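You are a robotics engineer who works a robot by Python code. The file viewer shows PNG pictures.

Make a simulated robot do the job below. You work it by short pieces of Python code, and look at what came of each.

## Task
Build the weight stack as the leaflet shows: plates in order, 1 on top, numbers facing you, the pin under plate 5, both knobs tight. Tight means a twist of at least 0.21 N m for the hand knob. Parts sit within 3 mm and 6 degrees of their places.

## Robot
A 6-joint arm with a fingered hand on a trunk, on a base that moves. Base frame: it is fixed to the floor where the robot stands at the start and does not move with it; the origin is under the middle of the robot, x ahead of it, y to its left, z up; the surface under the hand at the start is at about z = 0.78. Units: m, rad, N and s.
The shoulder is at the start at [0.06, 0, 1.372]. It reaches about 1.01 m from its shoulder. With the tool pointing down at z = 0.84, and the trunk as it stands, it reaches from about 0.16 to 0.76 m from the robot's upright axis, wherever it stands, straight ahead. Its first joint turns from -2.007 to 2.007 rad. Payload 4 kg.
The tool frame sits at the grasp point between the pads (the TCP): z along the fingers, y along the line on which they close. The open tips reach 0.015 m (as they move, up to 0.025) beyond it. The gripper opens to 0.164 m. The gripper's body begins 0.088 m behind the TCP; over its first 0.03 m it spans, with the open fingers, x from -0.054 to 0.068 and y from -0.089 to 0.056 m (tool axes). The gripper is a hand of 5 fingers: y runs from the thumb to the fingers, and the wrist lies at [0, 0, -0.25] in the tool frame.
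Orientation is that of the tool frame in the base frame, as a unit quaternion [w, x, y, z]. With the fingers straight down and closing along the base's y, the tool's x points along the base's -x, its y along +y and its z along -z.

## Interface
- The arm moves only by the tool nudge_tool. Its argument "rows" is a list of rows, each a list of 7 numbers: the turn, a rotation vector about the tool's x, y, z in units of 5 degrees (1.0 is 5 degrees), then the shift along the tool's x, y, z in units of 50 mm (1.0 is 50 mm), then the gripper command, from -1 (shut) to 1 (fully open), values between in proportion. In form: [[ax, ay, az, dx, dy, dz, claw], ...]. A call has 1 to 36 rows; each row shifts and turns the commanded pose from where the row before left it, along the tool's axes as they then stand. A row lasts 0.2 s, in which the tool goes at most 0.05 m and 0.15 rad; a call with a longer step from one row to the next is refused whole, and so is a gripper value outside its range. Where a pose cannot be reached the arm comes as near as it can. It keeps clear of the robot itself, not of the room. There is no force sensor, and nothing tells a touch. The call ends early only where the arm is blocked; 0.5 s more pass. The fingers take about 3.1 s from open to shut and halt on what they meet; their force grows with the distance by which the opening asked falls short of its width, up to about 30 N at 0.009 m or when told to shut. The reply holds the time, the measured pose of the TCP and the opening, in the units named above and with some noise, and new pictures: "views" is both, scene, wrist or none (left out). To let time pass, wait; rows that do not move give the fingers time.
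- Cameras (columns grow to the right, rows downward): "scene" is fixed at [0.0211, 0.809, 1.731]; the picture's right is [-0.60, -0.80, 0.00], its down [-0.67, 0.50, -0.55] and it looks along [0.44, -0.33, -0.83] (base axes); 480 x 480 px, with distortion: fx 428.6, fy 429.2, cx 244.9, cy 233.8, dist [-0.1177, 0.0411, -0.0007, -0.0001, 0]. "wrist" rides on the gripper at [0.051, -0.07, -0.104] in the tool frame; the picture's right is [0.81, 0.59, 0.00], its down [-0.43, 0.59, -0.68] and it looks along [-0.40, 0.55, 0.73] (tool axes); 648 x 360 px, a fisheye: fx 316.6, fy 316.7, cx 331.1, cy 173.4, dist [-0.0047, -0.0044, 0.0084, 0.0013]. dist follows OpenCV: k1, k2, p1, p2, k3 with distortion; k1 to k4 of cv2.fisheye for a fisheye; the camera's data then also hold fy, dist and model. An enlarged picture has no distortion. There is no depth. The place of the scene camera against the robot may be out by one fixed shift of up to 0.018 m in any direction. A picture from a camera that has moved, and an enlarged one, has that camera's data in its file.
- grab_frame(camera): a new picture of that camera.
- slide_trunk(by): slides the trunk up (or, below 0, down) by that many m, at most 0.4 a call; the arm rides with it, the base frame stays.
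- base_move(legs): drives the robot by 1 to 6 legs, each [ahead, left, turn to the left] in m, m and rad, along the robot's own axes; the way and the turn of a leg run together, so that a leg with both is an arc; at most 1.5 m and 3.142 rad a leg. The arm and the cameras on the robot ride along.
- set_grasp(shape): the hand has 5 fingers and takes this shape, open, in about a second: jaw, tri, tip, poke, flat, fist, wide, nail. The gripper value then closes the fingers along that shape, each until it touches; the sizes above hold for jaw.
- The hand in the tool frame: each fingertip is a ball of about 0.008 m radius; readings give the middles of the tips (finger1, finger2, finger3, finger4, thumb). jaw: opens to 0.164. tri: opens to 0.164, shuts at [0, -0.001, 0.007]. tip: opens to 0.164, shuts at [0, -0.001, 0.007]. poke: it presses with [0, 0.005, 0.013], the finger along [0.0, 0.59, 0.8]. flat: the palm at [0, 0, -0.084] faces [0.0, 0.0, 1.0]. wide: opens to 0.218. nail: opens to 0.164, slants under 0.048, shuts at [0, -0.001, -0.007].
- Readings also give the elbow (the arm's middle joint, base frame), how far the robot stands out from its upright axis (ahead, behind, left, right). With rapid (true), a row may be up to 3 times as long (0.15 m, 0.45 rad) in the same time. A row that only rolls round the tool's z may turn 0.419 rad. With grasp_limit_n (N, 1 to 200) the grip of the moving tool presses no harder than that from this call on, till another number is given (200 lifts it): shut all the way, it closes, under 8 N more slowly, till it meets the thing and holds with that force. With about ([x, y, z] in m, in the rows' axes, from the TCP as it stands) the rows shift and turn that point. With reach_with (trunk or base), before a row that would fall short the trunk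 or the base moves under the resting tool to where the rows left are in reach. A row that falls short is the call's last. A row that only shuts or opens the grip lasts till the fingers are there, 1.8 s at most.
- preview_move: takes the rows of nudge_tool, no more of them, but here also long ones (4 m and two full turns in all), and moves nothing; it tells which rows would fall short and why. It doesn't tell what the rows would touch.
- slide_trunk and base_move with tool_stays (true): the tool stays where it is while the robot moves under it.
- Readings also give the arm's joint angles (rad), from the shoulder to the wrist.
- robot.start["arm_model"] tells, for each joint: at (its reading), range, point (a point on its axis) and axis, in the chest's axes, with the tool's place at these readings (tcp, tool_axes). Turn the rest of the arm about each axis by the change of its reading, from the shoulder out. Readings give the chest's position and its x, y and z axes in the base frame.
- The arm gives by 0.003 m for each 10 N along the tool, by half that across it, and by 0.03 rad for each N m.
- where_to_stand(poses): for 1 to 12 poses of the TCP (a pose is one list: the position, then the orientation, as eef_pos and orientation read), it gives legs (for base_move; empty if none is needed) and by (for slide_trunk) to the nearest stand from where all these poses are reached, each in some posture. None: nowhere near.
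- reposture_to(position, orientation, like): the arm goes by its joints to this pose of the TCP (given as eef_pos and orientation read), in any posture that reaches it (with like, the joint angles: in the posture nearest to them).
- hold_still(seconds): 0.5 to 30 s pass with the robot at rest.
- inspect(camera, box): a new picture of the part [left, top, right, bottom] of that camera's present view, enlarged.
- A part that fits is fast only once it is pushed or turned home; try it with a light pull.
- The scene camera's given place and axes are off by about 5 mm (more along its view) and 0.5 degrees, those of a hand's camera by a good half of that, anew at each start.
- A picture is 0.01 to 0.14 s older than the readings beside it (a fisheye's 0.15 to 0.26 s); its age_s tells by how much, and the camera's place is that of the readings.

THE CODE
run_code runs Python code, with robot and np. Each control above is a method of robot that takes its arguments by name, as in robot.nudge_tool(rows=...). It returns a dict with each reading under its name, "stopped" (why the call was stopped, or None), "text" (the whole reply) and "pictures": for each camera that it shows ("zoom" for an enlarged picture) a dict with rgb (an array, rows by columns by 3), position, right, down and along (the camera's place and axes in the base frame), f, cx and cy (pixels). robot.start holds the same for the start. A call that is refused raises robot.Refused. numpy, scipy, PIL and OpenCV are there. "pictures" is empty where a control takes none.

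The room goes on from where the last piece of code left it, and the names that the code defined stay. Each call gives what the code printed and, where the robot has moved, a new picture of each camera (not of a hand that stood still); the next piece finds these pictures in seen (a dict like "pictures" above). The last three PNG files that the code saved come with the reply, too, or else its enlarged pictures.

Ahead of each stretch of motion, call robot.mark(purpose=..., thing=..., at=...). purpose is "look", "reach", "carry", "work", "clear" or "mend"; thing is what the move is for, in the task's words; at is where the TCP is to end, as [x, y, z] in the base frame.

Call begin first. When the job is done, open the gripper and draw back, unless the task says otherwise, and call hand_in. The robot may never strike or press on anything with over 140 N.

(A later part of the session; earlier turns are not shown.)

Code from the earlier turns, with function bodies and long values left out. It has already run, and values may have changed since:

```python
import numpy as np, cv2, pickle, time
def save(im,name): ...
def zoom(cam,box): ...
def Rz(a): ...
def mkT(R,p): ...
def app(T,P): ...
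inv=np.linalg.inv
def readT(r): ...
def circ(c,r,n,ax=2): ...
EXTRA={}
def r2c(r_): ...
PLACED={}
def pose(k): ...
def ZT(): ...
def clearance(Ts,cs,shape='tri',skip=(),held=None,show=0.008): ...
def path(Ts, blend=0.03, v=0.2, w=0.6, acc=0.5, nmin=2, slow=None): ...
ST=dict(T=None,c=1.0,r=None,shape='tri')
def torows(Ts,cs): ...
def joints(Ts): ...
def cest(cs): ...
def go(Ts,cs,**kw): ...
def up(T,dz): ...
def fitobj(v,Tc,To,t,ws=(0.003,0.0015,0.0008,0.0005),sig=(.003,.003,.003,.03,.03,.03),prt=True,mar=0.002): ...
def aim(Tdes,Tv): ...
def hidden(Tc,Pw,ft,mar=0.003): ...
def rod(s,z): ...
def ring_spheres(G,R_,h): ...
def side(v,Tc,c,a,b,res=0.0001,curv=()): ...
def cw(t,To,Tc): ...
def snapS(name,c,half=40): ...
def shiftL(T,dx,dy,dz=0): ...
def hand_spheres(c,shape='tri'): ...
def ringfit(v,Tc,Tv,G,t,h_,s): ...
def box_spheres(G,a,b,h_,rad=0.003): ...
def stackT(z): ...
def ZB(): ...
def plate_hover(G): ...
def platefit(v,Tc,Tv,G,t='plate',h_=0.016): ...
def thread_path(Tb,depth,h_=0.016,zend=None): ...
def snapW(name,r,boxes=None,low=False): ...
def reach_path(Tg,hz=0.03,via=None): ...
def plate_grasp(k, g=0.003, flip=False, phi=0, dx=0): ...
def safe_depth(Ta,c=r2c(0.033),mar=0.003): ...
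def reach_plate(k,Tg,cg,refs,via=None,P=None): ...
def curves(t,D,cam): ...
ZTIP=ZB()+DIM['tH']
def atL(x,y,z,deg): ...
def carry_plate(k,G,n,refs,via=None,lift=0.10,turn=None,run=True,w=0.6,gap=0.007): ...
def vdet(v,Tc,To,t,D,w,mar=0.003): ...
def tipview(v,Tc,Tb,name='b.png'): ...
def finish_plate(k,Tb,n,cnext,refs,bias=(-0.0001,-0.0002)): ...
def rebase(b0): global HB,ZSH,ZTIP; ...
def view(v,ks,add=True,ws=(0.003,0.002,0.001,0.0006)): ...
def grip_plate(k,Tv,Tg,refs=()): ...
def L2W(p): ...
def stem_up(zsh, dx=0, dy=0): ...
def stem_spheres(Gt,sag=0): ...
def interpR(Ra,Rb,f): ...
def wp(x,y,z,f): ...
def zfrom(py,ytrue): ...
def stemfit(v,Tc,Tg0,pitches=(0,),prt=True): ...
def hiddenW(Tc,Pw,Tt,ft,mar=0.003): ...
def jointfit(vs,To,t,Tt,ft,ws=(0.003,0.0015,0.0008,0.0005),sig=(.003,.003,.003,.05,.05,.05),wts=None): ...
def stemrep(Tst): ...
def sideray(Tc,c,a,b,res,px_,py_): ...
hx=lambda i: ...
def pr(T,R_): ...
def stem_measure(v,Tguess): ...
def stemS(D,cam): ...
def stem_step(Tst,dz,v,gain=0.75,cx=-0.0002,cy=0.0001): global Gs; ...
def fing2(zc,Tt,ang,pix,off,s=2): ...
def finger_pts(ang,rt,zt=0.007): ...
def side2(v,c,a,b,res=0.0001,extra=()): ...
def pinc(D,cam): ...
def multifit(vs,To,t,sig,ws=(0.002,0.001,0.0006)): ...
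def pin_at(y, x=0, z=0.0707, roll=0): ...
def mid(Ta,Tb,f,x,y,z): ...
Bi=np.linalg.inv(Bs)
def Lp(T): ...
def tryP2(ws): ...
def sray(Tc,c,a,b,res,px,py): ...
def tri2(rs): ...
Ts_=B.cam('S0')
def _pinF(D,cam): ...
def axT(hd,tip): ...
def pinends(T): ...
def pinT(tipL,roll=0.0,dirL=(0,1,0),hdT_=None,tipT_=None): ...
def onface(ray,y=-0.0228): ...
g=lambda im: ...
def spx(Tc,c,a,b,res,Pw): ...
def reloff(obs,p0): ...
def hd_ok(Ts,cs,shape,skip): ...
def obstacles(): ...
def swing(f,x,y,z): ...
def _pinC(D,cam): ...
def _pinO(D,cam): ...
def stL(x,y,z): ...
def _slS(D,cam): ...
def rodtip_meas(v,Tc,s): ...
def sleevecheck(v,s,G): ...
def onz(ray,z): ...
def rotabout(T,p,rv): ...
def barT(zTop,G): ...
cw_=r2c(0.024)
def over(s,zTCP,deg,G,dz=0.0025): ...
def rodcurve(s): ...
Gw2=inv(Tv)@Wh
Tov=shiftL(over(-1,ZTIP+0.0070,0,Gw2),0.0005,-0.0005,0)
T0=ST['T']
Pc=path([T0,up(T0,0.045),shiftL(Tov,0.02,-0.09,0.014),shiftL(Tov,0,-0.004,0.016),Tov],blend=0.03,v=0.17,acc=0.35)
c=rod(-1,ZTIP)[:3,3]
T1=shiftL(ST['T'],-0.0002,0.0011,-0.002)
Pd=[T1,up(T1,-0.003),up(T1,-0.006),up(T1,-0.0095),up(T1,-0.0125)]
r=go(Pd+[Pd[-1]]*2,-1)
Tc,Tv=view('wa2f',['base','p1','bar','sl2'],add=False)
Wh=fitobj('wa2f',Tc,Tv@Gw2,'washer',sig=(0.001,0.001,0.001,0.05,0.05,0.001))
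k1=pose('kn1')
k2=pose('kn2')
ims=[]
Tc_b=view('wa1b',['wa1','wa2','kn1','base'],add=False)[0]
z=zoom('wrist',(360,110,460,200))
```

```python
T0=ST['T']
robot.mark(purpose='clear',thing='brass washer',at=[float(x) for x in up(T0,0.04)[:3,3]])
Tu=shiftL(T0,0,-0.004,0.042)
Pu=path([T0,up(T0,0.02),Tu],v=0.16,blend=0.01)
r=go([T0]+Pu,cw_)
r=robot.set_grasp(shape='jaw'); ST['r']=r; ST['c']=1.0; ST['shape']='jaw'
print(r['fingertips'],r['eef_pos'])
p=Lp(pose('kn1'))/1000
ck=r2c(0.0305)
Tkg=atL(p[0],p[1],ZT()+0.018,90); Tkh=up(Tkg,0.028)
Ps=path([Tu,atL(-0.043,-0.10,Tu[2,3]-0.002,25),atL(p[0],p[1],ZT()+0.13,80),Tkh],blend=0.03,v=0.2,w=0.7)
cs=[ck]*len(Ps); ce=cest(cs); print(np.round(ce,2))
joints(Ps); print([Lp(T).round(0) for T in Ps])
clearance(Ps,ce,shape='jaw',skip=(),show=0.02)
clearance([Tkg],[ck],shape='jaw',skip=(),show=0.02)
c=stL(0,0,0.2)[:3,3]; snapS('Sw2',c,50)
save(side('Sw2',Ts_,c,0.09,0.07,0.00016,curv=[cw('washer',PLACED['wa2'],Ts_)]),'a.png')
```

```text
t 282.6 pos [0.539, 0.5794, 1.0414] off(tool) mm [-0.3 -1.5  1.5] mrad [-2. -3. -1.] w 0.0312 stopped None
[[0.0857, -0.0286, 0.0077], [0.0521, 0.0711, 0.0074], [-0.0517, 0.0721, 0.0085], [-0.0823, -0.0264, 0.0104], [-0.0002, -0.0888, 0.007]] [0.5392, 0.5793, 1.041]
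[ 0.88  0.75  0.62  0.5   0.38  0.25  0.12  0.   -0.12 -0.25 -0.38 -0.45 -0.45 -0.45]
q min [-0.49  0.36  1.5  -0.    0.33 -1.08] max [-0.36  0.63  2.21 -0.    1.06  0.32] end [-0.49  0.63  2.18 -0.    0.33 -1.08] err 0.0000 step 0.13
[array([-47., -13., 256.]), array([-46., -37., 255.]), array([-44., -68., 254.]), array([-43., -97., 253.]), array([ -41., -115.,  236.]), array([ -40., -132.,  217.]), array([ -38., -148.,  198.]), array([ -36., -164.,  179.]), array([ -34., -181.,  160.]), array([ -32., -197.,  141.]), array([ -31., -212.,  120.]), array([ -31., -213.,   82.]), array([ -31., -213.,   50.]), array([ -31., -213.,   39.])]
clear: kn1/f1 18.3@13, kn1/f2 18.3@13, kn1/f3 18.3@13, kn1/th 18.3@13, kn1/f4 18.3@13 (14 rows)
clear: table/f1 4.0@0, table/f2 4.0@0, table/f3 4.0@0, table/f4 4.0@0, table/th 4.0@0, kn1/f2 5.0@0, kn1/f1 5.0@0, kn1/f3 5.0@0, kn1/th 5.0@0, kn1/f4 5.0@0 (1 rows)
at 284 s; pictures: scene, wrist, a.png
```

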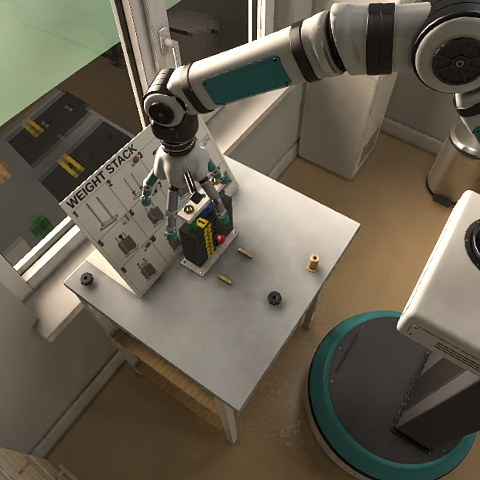

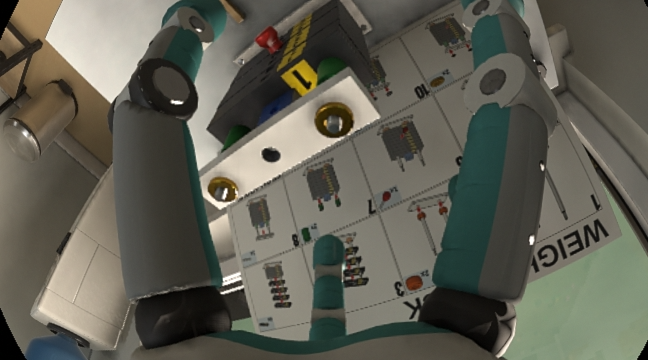

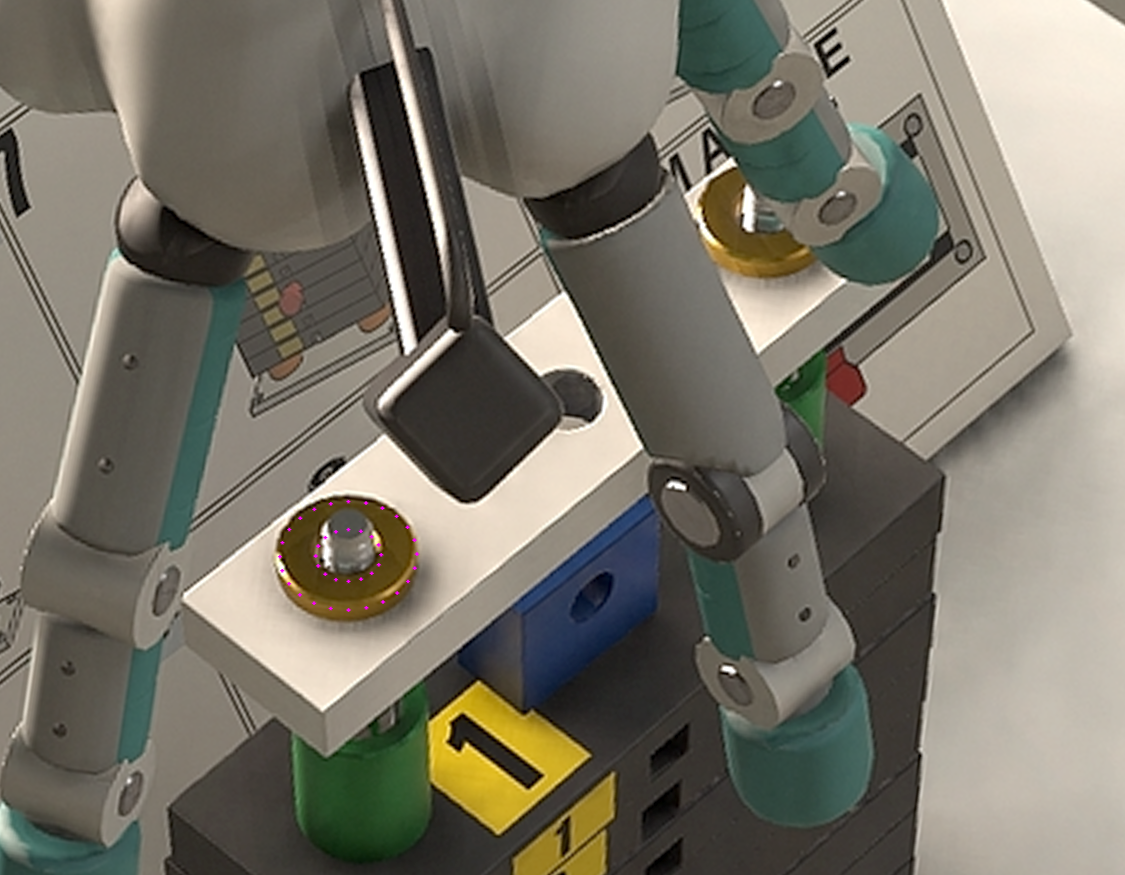

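```python
robot.mark(purpose='reach',thing='hand knob',at=[float(x) for x in Tkg[:3,3]])
r=go(Ps+[Tkh,Tkh],ck,grasp_limit_n=15)
print(r['fingertips'])
snapW('k1a',r)
Tc,Tv=view('k1a',['kn1','base'],add=False)
Ko=fitobj('k1a',Tc,pose('kn1'),'knob',sig=(0.002,0.002,0.0005,0.003,0.003,0.001)); o=(inv(Tv)@Ko)[:3,3]; print(o*1000)
save(g(side('k1a',Tc,Ko[:3,3],0.05,0.05,0.00012,curv=[cw('knob',Ko,Tc)])),'a.png')
```

```text
t 286.9 pos [0.3473, 0.4964, 0.8238] off(tool) mm [0.3 0.2 1.9] mrad [ 0. -2. -3.] w 0.0446 stopped None
[[0.0292, -0.0085, 0.0063], [0.0183, 0.0246, 0.0058], [-0.0179, 0.0238, 0.0059], [-0.0295, -0.0092, 0.0064], [0.0011, -0.0307, 0.0064]]
cam fit k1a [ 0.  -0.7  1.6  0.5  0.3  4.4] n 48 med 0.11
seen-cmd (tool) mm [-0.9 -1.8  2.4] mrad [ 1.  -0.6 -0.7] | read-cmd [0.3 0.2 1.9] [ 0. -2. -3.]
obj fit knob [-0.1 -0.  -0.1  0.1 -0.4 -0. ] +- [0.3 0.2 0.4 3.  3.  1. ] n 46 med 0.14
[ 0.9606  1.9116 26.5105]
at 287 s; pictures: scene, wrist, a.png
```

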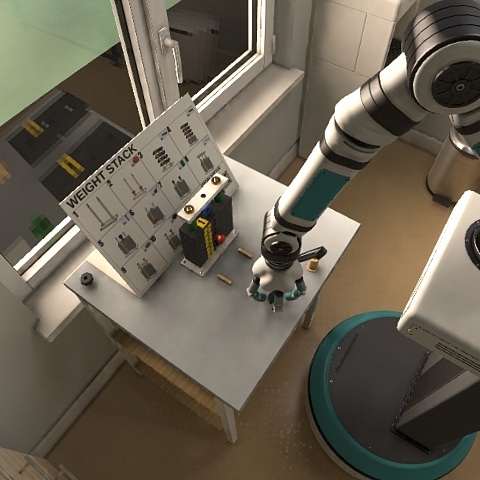

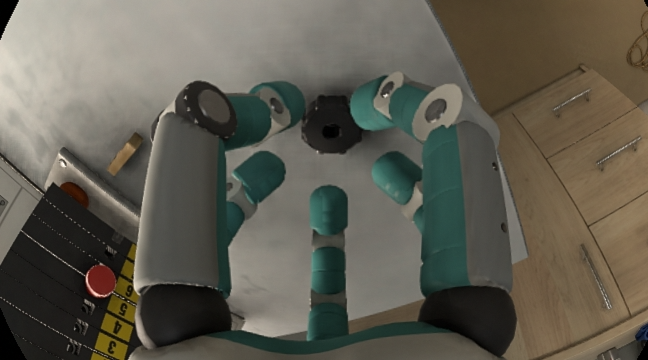

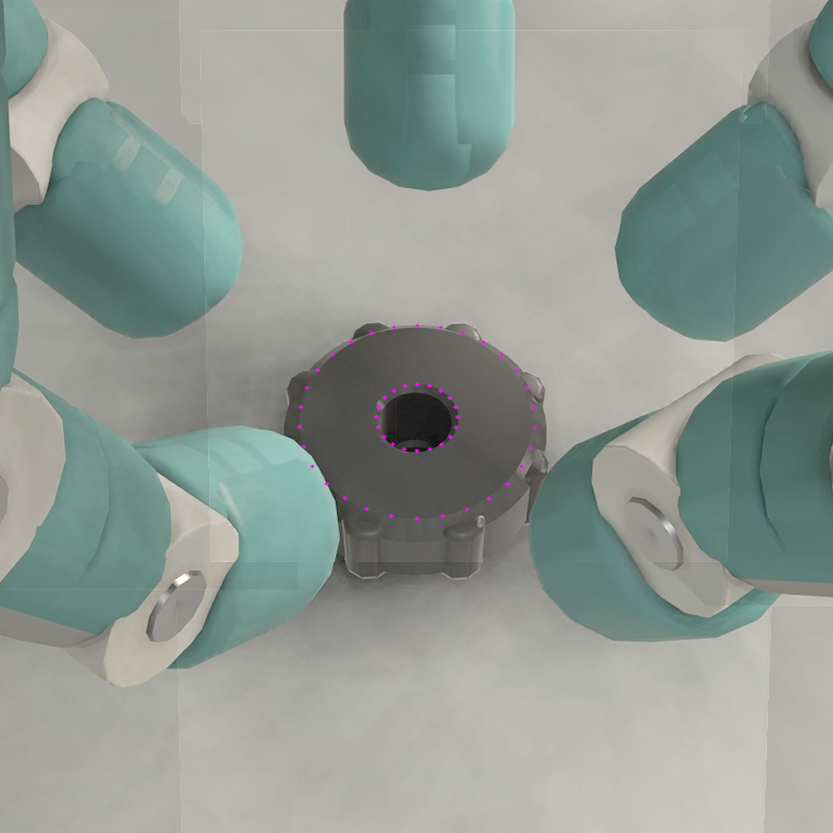

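```python
Tg=Tkh@mkT(np.eye(3),np.array([0.0007,0.0014,0.0274]))
Pd=path([ST['T'],Tg],v=0.075)
r=go(Pd+[Tg],[ck]*len(Pd)+[-1],grasp_limit_n=15)
print(r['fingertips'])
snapW('k1b',r)
Tc,Tv=view('k1b',['base'],add=False)
Ko2=fitobj('k1b',Tc,Ko,'knob',sig=(0.002,0.002,0.002,0.03,0.03,0.001)); Gk=inv(Tv)@Ko2; print(Gk)
save(g(side('k1b',Tc,Ko[:3,3],0.05,0.05,0.00012,curv=[cw('knob',Ko2,Tc)])),'a.png')
```

```text
t 289.2 pos [0.3462, 0.497, 0.7974] off(tool) mm [ 0.5 -0.2  0.9] mrad [-2. -2. -3.] w 0.0245 stopped None
[[0.0193, -0.006, 0.0068], [0.0131, 0.017, 0.0054], [-0.0119, 0.017, 0.0065], [-0.0178, -0.0062, 0.0063], [-0.0005, -0.0186, 0.0059]]
cam fit k1b [ 0.1 -0.3  0.2  0.1  0.  -0. ] n 6 med 0.01
seen-cmd (tool) mm [-0.4 -1.9  1.3] mrad [ 1.7 -1.5 -2.1] | read-cmd [ 0.5 -0.2  0.9] [-2. -2. -3.]
obj fit knob [ -0.3  -0.8   1.2 -13.3 -10.7   0. ] +- [ 0.5  0.4  0.7 14.3 14.1  1. ] n 48 med 0.07
[[ 0.0009 -0.9999 -0.0146  0.0005]
 [-1.     -0.001   0.0094  0.0009]
 [-0.0094  0.0146 -0.9998 -0.0009]
 [ 0.      0.      0.      1.    ]]
at 289 s; pictures: scene, wrist, a.png
```

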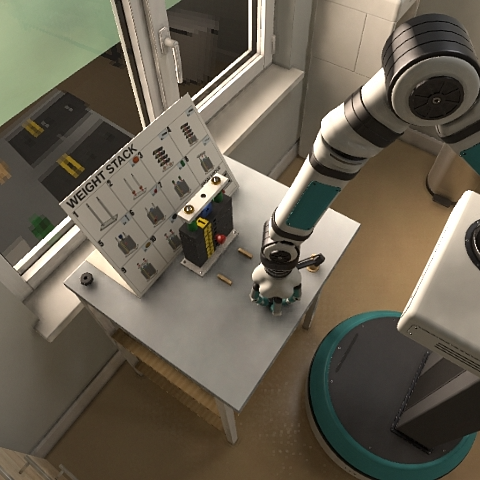

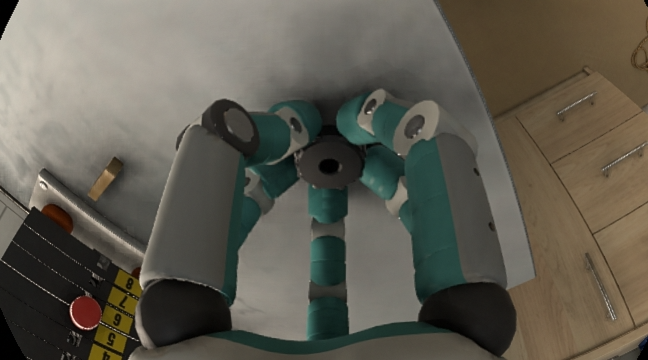

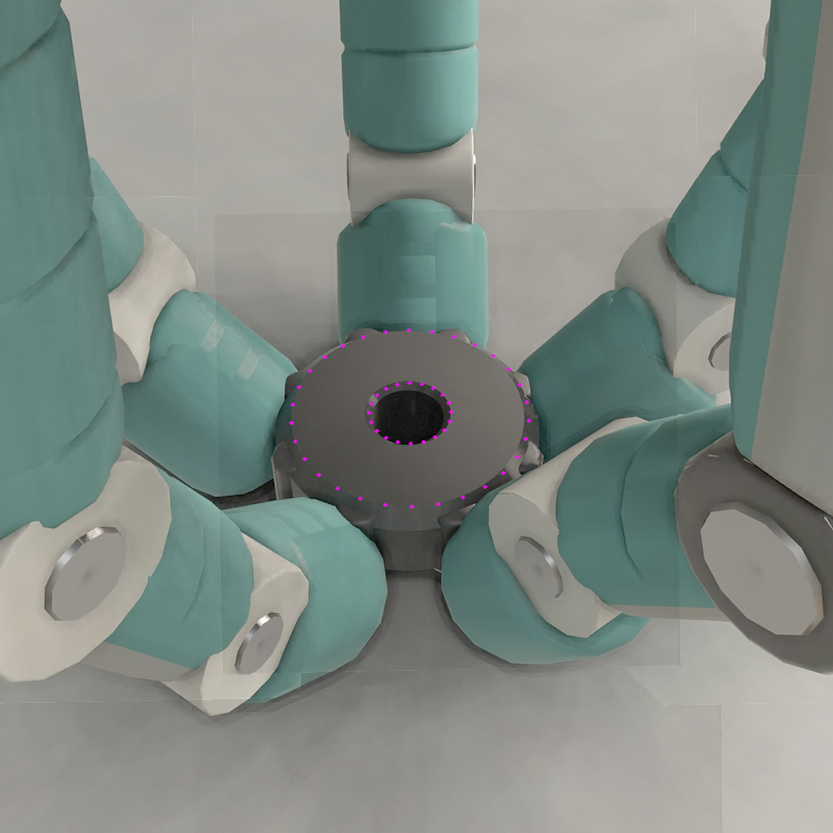

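```python
PLACED['kn1']=stL(0.048,0,0.2313)
H0=176
Tov=over(1,ZTIP+0.0215,H0,Gk,dz=0.017)
T0=ST['T']
W=[T0,up(T0,0.045),shiftL(over(1,ZTIP+0.036,H0-18,Gk,dz=0.017),-0.02,-0.085,0),shiftL(Tov,0,-0.004,0.016),Tov]
Pc=path(W,blend=0.03,v=0.18,w=0.7)
joints(Pc); print([Lp(T).round(0) for T in Pc])
clearance(Pc,[r2c(0.022)]*len(Pc),shape='jaw',skip=('kn1','table'),show=0.02)
robot.mark(purpose='carry',thing='hand knob',at=[float(x) for x in over(1,ZTIP+0.015,H0,Gk,dz=0.017)[:3,3]])
r=go(Pc+[Tov,Tov],-1)
print(r['fingertips'],r['joint angles'])
snapW('k1c',r)
Tc,Tv=view('k1c',['base','p1','bar','sl1'],add=False)
Kh=fitobj('k1c',Tc,Tv@Gk,'knob',sig=(0.002,0.002,0.002,0.05,0.05,0.001))
print(inv(Tv)@Kh); print('hole bottom',app(Bi@Kh,np.array([[0,0,-0.017]]))*1000, 'by reading',app(Bi@readT(r)@inv(Tv)@Kh,np.array([[0,0,-0.017]]))*1000)
c=rod(1,ZTIP+0.005)[:3,3]; snapS('Sk1c',c,30)
def wacurve(s): return [app(rod(s,ZB()+0.2143),circ(np.zeros(3),0.0105,30)[0])]
save(np.hstack([g(side('k1c',Tc,c,0.03,0.035,0.00008,curv=[cw('knob',Kh,Tc)]+wacurve(1))),g(side('Sk1c',Ts_,c,0.03,0.035,0.00008,curv=[cw('knob',Kh,Ts_)]+wacurve(1)))]),'a.png')
```

```text
q min [-0.49  0.35  1.56 -0.    0.3  -2.87] max [-0.2   0.68  2.18 -0.    1.03 -1.07] end [-0.2   0.57  1.56 -0.    1.02 -2.87] err 0.0000 step 0.16
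[array([ -32., -214.,   22.]), array([ -32., -213.,   50.]), array([ -27., -202.,   74.]), array([ -20., -188.,   97.]), array([ -13., -173.,  119.]), array([  -7., -159.,  141.]), array([  -0., -144.,  164.]), array([   6., -130.,  186.]), array([  13., -116.,  208.]), array([  20., -101.,  231.]), array([ 26., -86., 252.]), array([ 34., -58., 258.]), array([ 42., -25., 258.]), array([ 47.,  -3., 252.]), array([ 47.,   1., 243.])]
clear: tipR/f2 15.0@14, tipR/f1 15.4@14, tipR/f3 15.7@14, tipR/th 16.3@14, tipR/f4 16.5@14, wa1/f2 16.6@14, wa1/f1 16.8@14, wa1/f3 17.0@14, wa1/th 17.4@14, wa1/f4 17.5@14, bar/f1 19.5@14, bar/f4 19.5@14, bar/f3 19.5@14, bar/f2 19.6@14 (15 rows)
t 292.8 pos [0.574, 0.4935, 1.0296] off(tool) mm [-1.8  0.8  0.3] mrad [ 2.  3. -3.] w 0.0241 stopped None
[[0.0182, -0.0063, 0.0063], [0.0123, 0.0179, 0.0063], [-0.0119, 0.017, 0.0065], [-0.0188, -0.0056, 0.0065], [-0.0005, -0.0186, 0.0059]] [-0.197, 0.56, 0.0, 1.567, -0.003, 1.012, -2.875]
cam fit k1c [ 0.4  0.2  0.8 -1.9  2.1  4.8] n 51 med 0.07
seen-cmd (tool) mm [-1.4 -1.6  0.8] mrad [-1.8  5.5 -3.4] | read-cmd [-1.8  0.8  0.3] [ 2.  3. -3.]
obj fit knob [ 0.5 -1.6  1.7 38.8  0.3  0. ] +- [ 0.6  0.4  0.8 18.3 19.3  1. ] n 43 med 0.17
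[[ 0.0009 -0.9997  0.0241  0.0021]
 [-1.     -0.0007  0.0092  0.0004]
 [-0.0091 -0.0241 -0.9997 -0.0027]
 [ 0.      0.      0.      1.    ]]
hole bottom [[ 47.7543   2.0469 227.6733]] by reading [[ 47.1568  -0.1977 228.1907]]
at 293 s; pictures: scene, wrist, a.png
```

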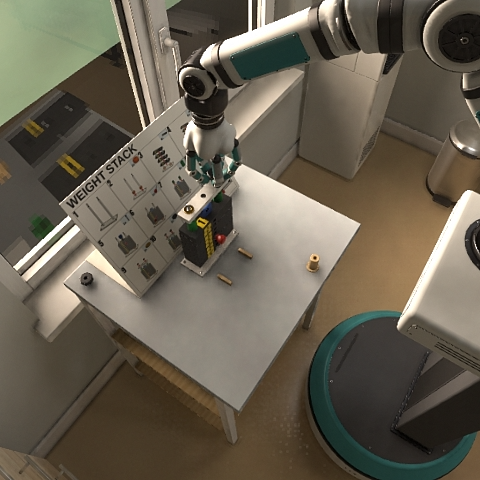

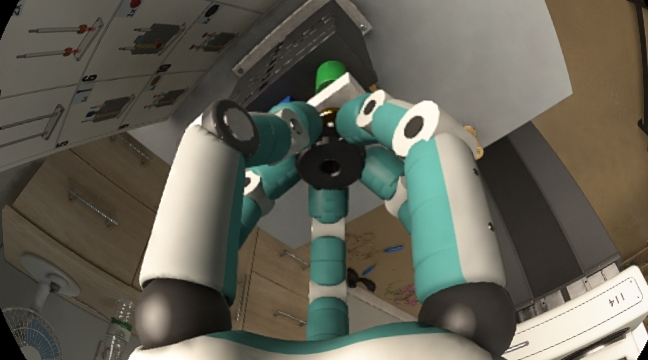

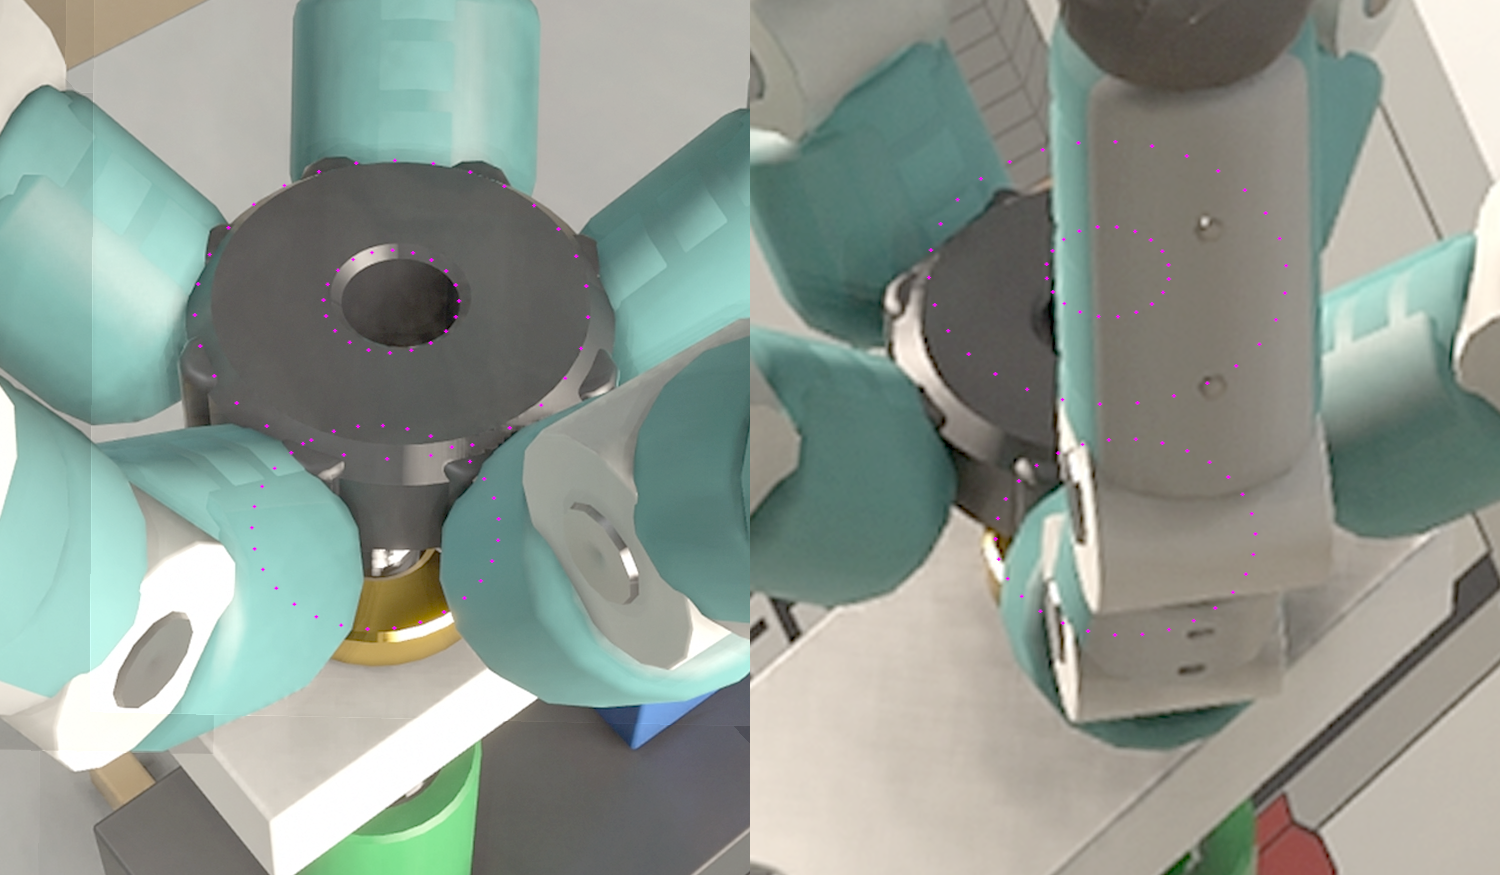

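```python
q,e=tri2([sray(Tc,c,.03,.035,.00008,400,296),sray(Ts_,c,.03,.035,.00008,352,315)]); print(app(Bi,q[None])*1000,e, app(inv(Tv),q[None])*1000)
print(Lp(Tv@Gk),Lp(readT(r)@Gk), Lp(Tc))
def _knT(D,cam): return [circ(np.zeros(3),0.0140,48),circ(np.zeros(3),0.0052,24)]
EXTRA['knT']=_knT
K0=mkT((Tv@Gk)[:3,:3],q)
Kh=fitobj('k1c',Tc,K0,'knT',ws=(0.0007,0.0005,0.0004),sig=(0.001,0.001,0.0005,0.05,0.05,0.001))
print(inv(Tv)@Kh); print('hole bottom',app(Bi@Kh,np.array([[0,0,-0.017]]))*1000)
save(np.hstack([g(side('k1c',Tc,c,0.03,0.035,0.00008,curv=[cw('knT',Kh,Tc)]+wacurve(1))),g(side('Sk1c',Ts_,c,0.03,0.035,0.00008,curv=[cw('knT',Kh,Ts_)]+wacurve(1)))]),'a.png')
```

```text
[[ 45.9264   0.4941 242.3224]] [np.float64(0.09118436087466963), np.float64(0.09118436087460872)] [[ 0.0623  1.9458 -0.3174]]
[ 46.4293   1.5447 242.9211] [ 45.8624  -0.7658 243.4388] [105.6768  72.6277 348.5394]
obj fit knT [-0.2  0.1  0.  10.6 -0.7 -0. ] +- [ 0.3  0.2  0.4 11.5 10.4  1. ] n 69 med 0.03
[[ 0.0009 -1.     -0.004  -0.    ]
 [-0.9999 -0.0009  0.0102  0.0022]
 [-0.0102  0.004  -0.9999 -0.0003]
 [ 0.      0.      0.      1.    ]]
hole bottom [[ 45.9883   0.411  225.3353]]
at 293 s; pictures: a.png
```

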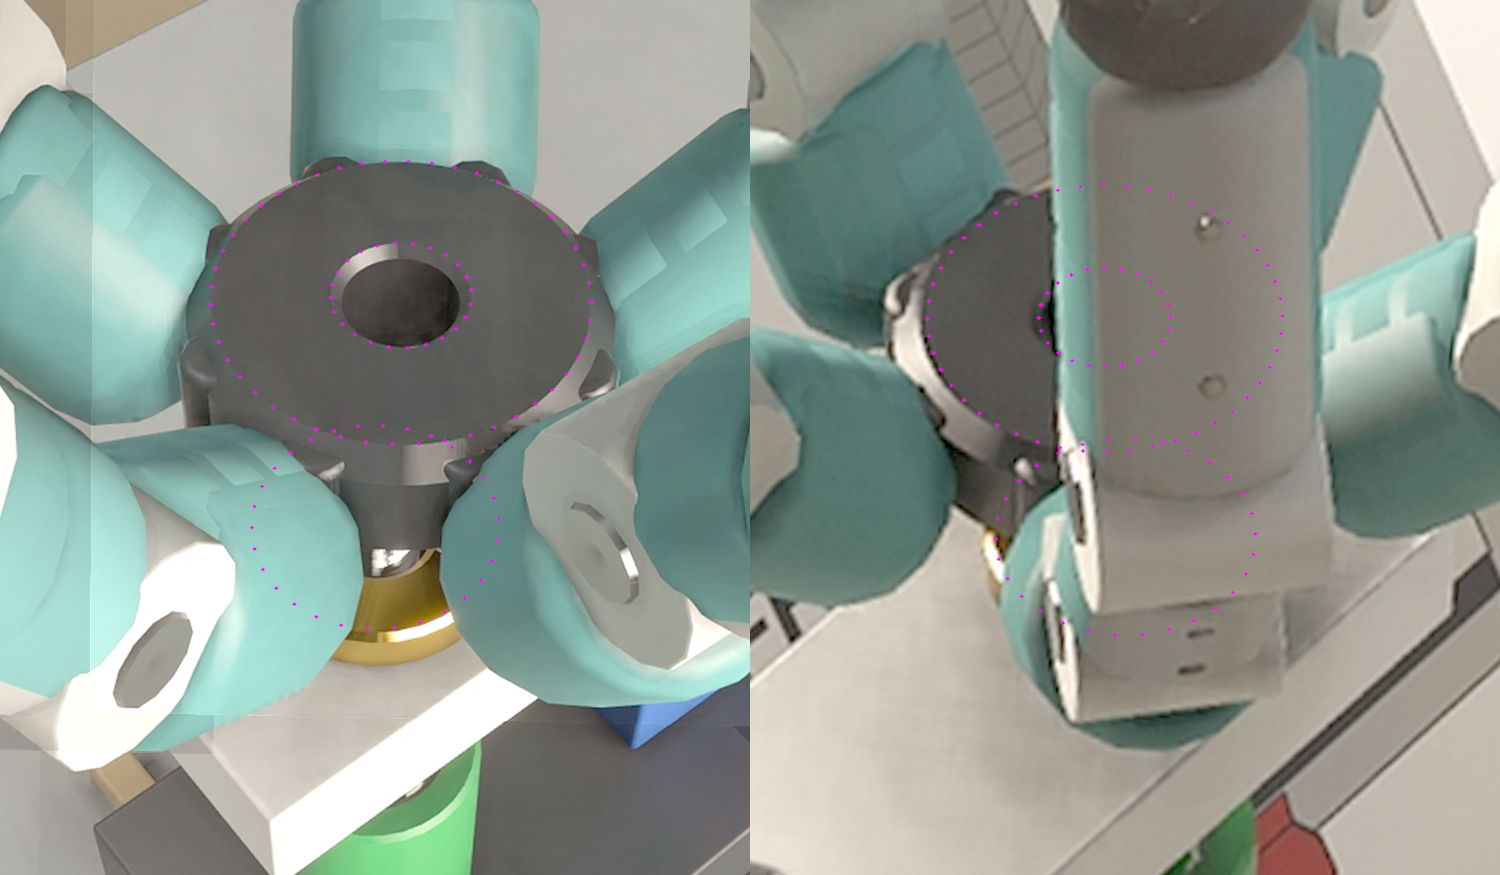

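```python
Gk=inv(Tv)@Kh
T1=shiftL(ST['T'],0.0012,-0.0007,-0.0022)
Pd=[T1,up(T1,-0.0022),up(T1,-0.0044)]
r=go(Pd+[Pd[-1]]*2,-1)
print(r['fingertips'],r['joint angles'])
def knobcheck(v,s,G,refs=('base','p1','bar','sl1')):
    snapW(v,ST['r'])
    Tc,Tv=view(v,list(refs),add=False)
    Kh=fitobj(v,Tc,Tv@G,'knT',ws=(0.0012,0.0007,0.0004),sig=(0.001,0.001,0.001,0.05,0.05,0.001))
    print((inv(Tv)@Kh)[:3,2:].T); print('top',Lp(Kh),'hole bottom',app(Bi@Kh,np.array([[0,0,-0.017]]))*1000,'top by reading',Lp(readT(ST['r'])@inv(Tv)@Kh))
    c=rod(s,ZTIP+0.005)[:3,3]; snapS('S'+v,c,30)
    save(np.hstack([g(side(v,Tc,c,0.03,0.035,0.00008,curv=[cw('knT',Kh,Tc)]+wacurve(s))),g(side('S'+v,Ts_,c,0.03,0.035,0.00008,curv=[cw('knT',Kh,Ts_)]+wacurve(s)))]),'a.png')
    return Tc,Tv,Kh
Tc,Tv,Kh=knobcheck('k1d',1,Gk)
```

```text
t 293.9 pos [0.5742, 0.4904, 1.0227] off(tool) mm [-0.   0.7  0.6] mrad [ 2.  3. -3.] w 0.0241 stopped None
[[0.0189, -0.0066, 0.0071], [0.0123, 0.0179, 0.0063], [-0.0119, 0.017, 0.0065], [-0.0188, -0.0056, 0.0065], [-0.0005, -0.0186, 0.0059]] [-0.194, 0.564, 0.0, 1.576, -0.003, 0.998, -2.878]
cam fit k1d [-0.3 -2.   1.8 -1.6  0.8 -0. ] n 45 med 0.07
seen-cmd (tool) mm [-0.7 -1.1  1.7] mrad [ 3.2  2.1 -2.8] | read-cmd [-0.   0.7  0.6] [ 2.  3. -3.]
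obj fit knT [ 0.  -0.1 -0.1  9.2 10.8  0. ] +- [ 0.4  0.3  0.5 12.8 11.7  1. ] n 66 med 0.03
[[ 0.0052 -0.0006 -1.    ]
 [ 0.      0.0021 -0.0003]]
top [ 47.7554  -0.9542 234.7425] hole bottom [[ 47.7059  -0.9068 217.7427]] top by reading [ 48.3219  -2.8224 235.8793]
at 294 s; pictures: scene, wrist, a.png
```

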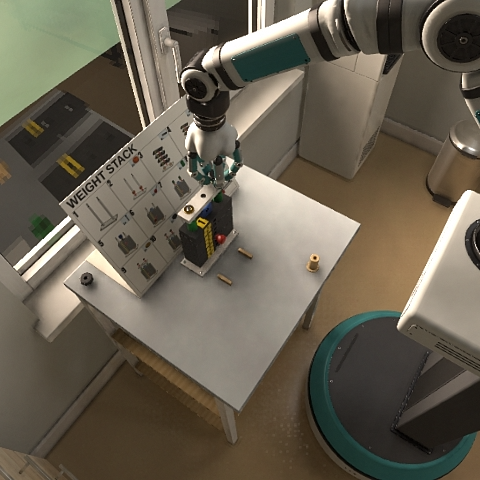

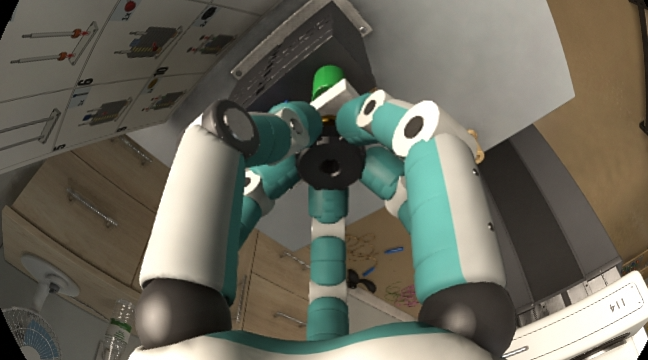

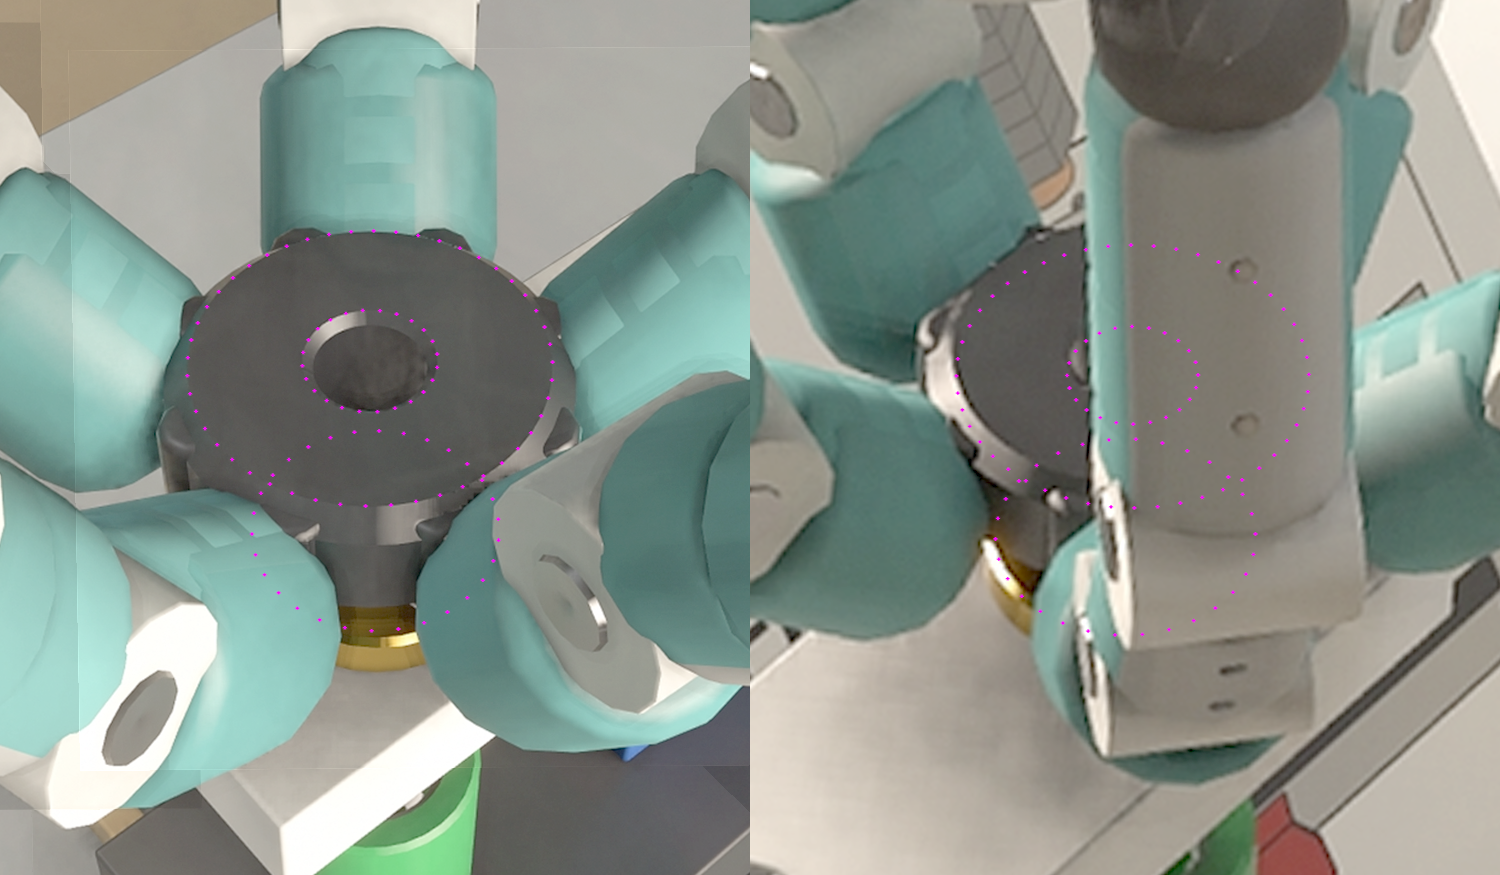

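```python
def turnposes(T0,ang,dz,pc=(0,0),step=0.40,ramp=(0.5,)):
    # clockwise seen from above = +roll about the tool's z (down)
    n=int(np.ceil((abs(ang)-2*sum(ramp)*step)/step)); w=np.array(list(ramp)+[1]*n+list(ramp)[::-1]); w=w/w.sum()
    p=np.array([pc[0],pc[1],0.]); out=[]
    for f in np.cumsum(w):
        R=Rz(ang*f); out.append(T0@mkT(R,p-R@p+np.array([0,0,dz*f])))
    return out
j7=r['joint angles'][6]
T0=up(ST['T'],-0.0015)
Pt=turnposes(T0,2.90-j7,0.0012,pc=(0.0002,0.0017))
print(len(Pt), np.round(torows([T0]+Pt,[-1]*(len(Pt)+1))[3],3))
robot.mark(purpose='work',thing='hand knob',at=[float(x) for x in Pt[-1][:3,3]])
try:
    r=go([T0]+Pt+[Pt[-1]],-1)
    print(r['fingertips'],r['joint angles'])
    Tc,Tv,Kh=knobcheck('k1e',1,Gk)
except robot.Refused as e: print('refused',e)
```

```text
16 [ 0.     0.     4.414  0.013  0.001  0.002 -1.   ]
t 297.7 pos [0.5744, 0.4925, 1.0217] off(tool) mm [-0.9 -0.8 -1.1] mrad [-2.  1. -4.] w 0.0241 stopped None
[[0.0187, -0.006, 0.0061], [0.012, 0.0175, 0.0063], [-0.0119, 0.017, 0.0065], [-0.0188, -0.0056, 0.0065], [-0.0006, -0.0186, 0.006]] [-0.192, 0.569, 0.0, 1.573, 0.0, 1.0, 2.896]
cam fit k1e [-1.2  0.4  0.3 -4.4  0.5 -3.2] n 43 med 0.27
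seen-cmd (tool) mm [ 0.2 -2.3 -1.2] mrad [-2.8 -3.9 -6.4] | read-cmd [-0.9 -0.8 -1.1] [-2.  1. -4.]
obj fit knT [-0.2  0.2  0.2  6.2 11.1 -0. ] +- [ 0.3  0.3  0.5 12.4 11.3  1. ] n 66 med 0.03
[[ 0.0022 -0.0009 -1.    ]
 [-0.0002  0.0024 -0.0005]]
top [ 47.7374  -0.2822 235.2493] hole bottom [[ 47.671   -0.3844 218.2497]] top by reading [ 47.3011  -2.0876 235.1718]
at 298 s; pictures: scene, wrist, a.png
```

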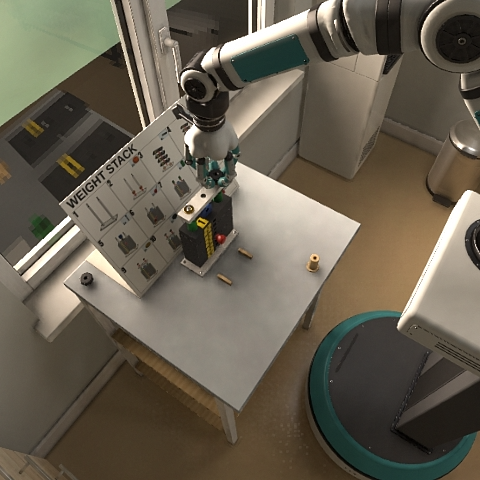

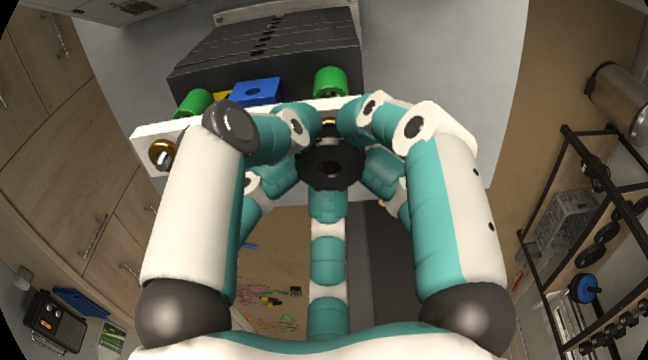

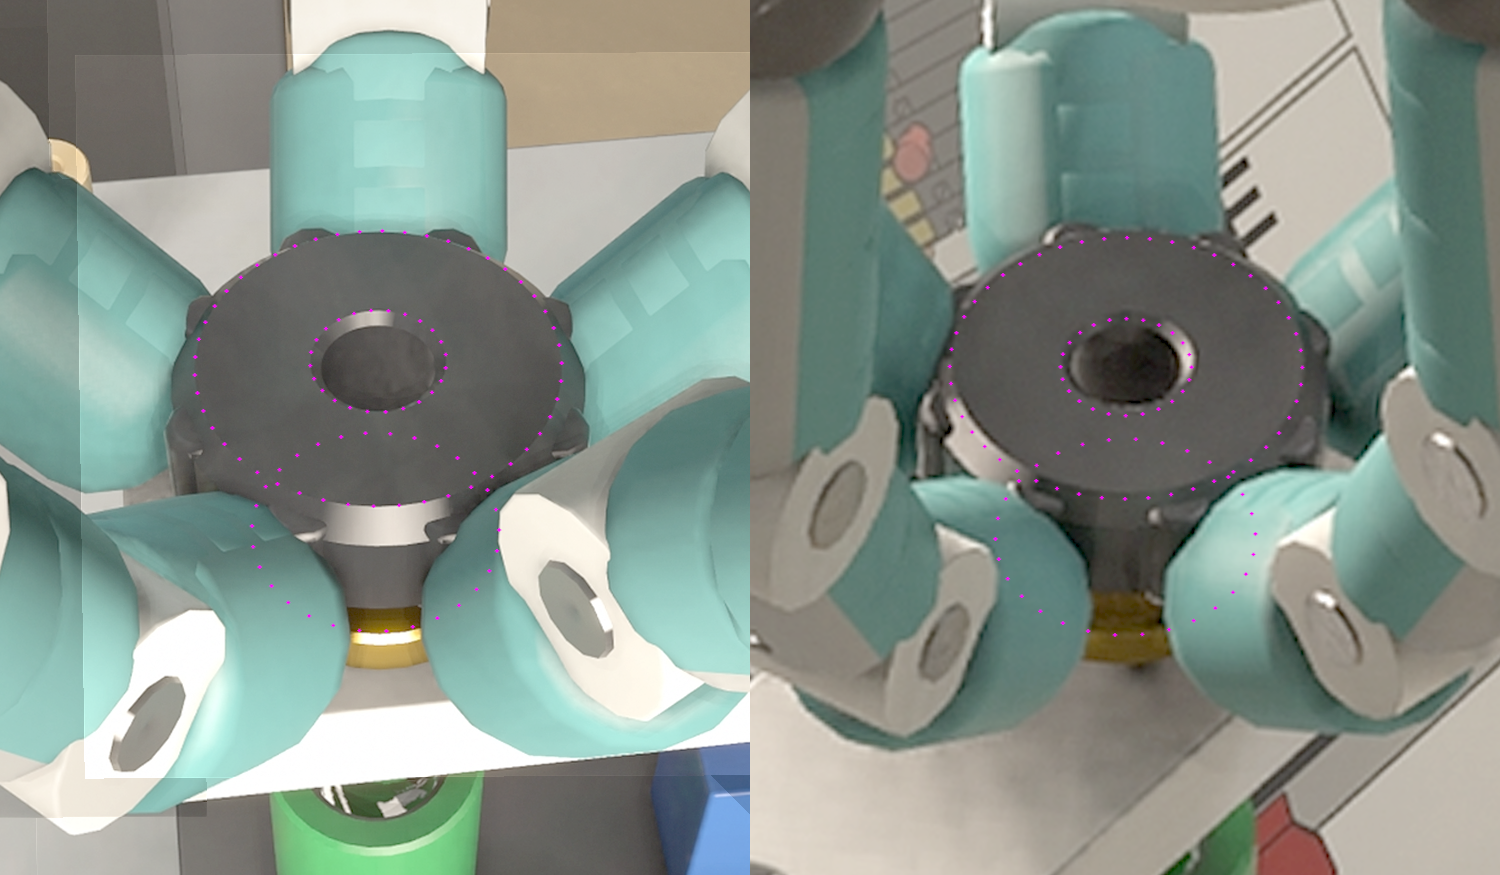

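```python
def knobz(v,s,z0,sigxy=0.0003):
    K=fitobj(v,Ts_,stL(0.048*s,0,z0),'knT',ws=(0.001,0.0006,0.0004),sig=(sigxy,sigxy,0.002,0.005,0.005,0.001),prt=True)
    return Lp(K)
print(knobz('Sk1d',1,0.2355)); print(knobz('Sk1e',1,0.2355))
c=rod(1,ZTIP+0.012)[:3,3]
save(np.hstack([g(side(v,Ts_,c,0.022,0.022,0.00005,curv=[cw('knT',stL(0.048,0,0.2355),Ts_)])) for v in ('Sk1d','Sk1e')]),'a.png')
Tc_=view('sl2d',['base','p1'],add=False)[0]
save(g(side('sl2d',Tc_,rod(-1,ZTIP-0.010)[:3,3],0.012,0.016,0.00003)),'b.png')
```

```text
obj fit knT [ 0.1 -0.1  1.5  0.5 -0.5  0. ] +- [0.2 0.2 0.4 4.8 4.8 1. ] n 32 med 0.09
[ 48.1459  -0.1136 236.9607]
obj fit knT [ 0.1 -0.1  0.2 -0.5  0.6  0. ] +- [0.2 0.2 0.3 4.5 4.5 1. ] n 71 med 0.05
[ 48.13    -0.1228 235.691 ]
cam fit sl2d [-0.8 -0.9  5.1 -0.9  2.7  3. ] n 33 med 0.08
seen-cmd (tool) mm [-83.2 -41.2  62.2] mrad [   69.8     0.  -2701.4] | read-cmd [-0.9 -0.8 -1.1] [-2.  1. -4.]
at 298 s; pictures: a.png, b.png
```

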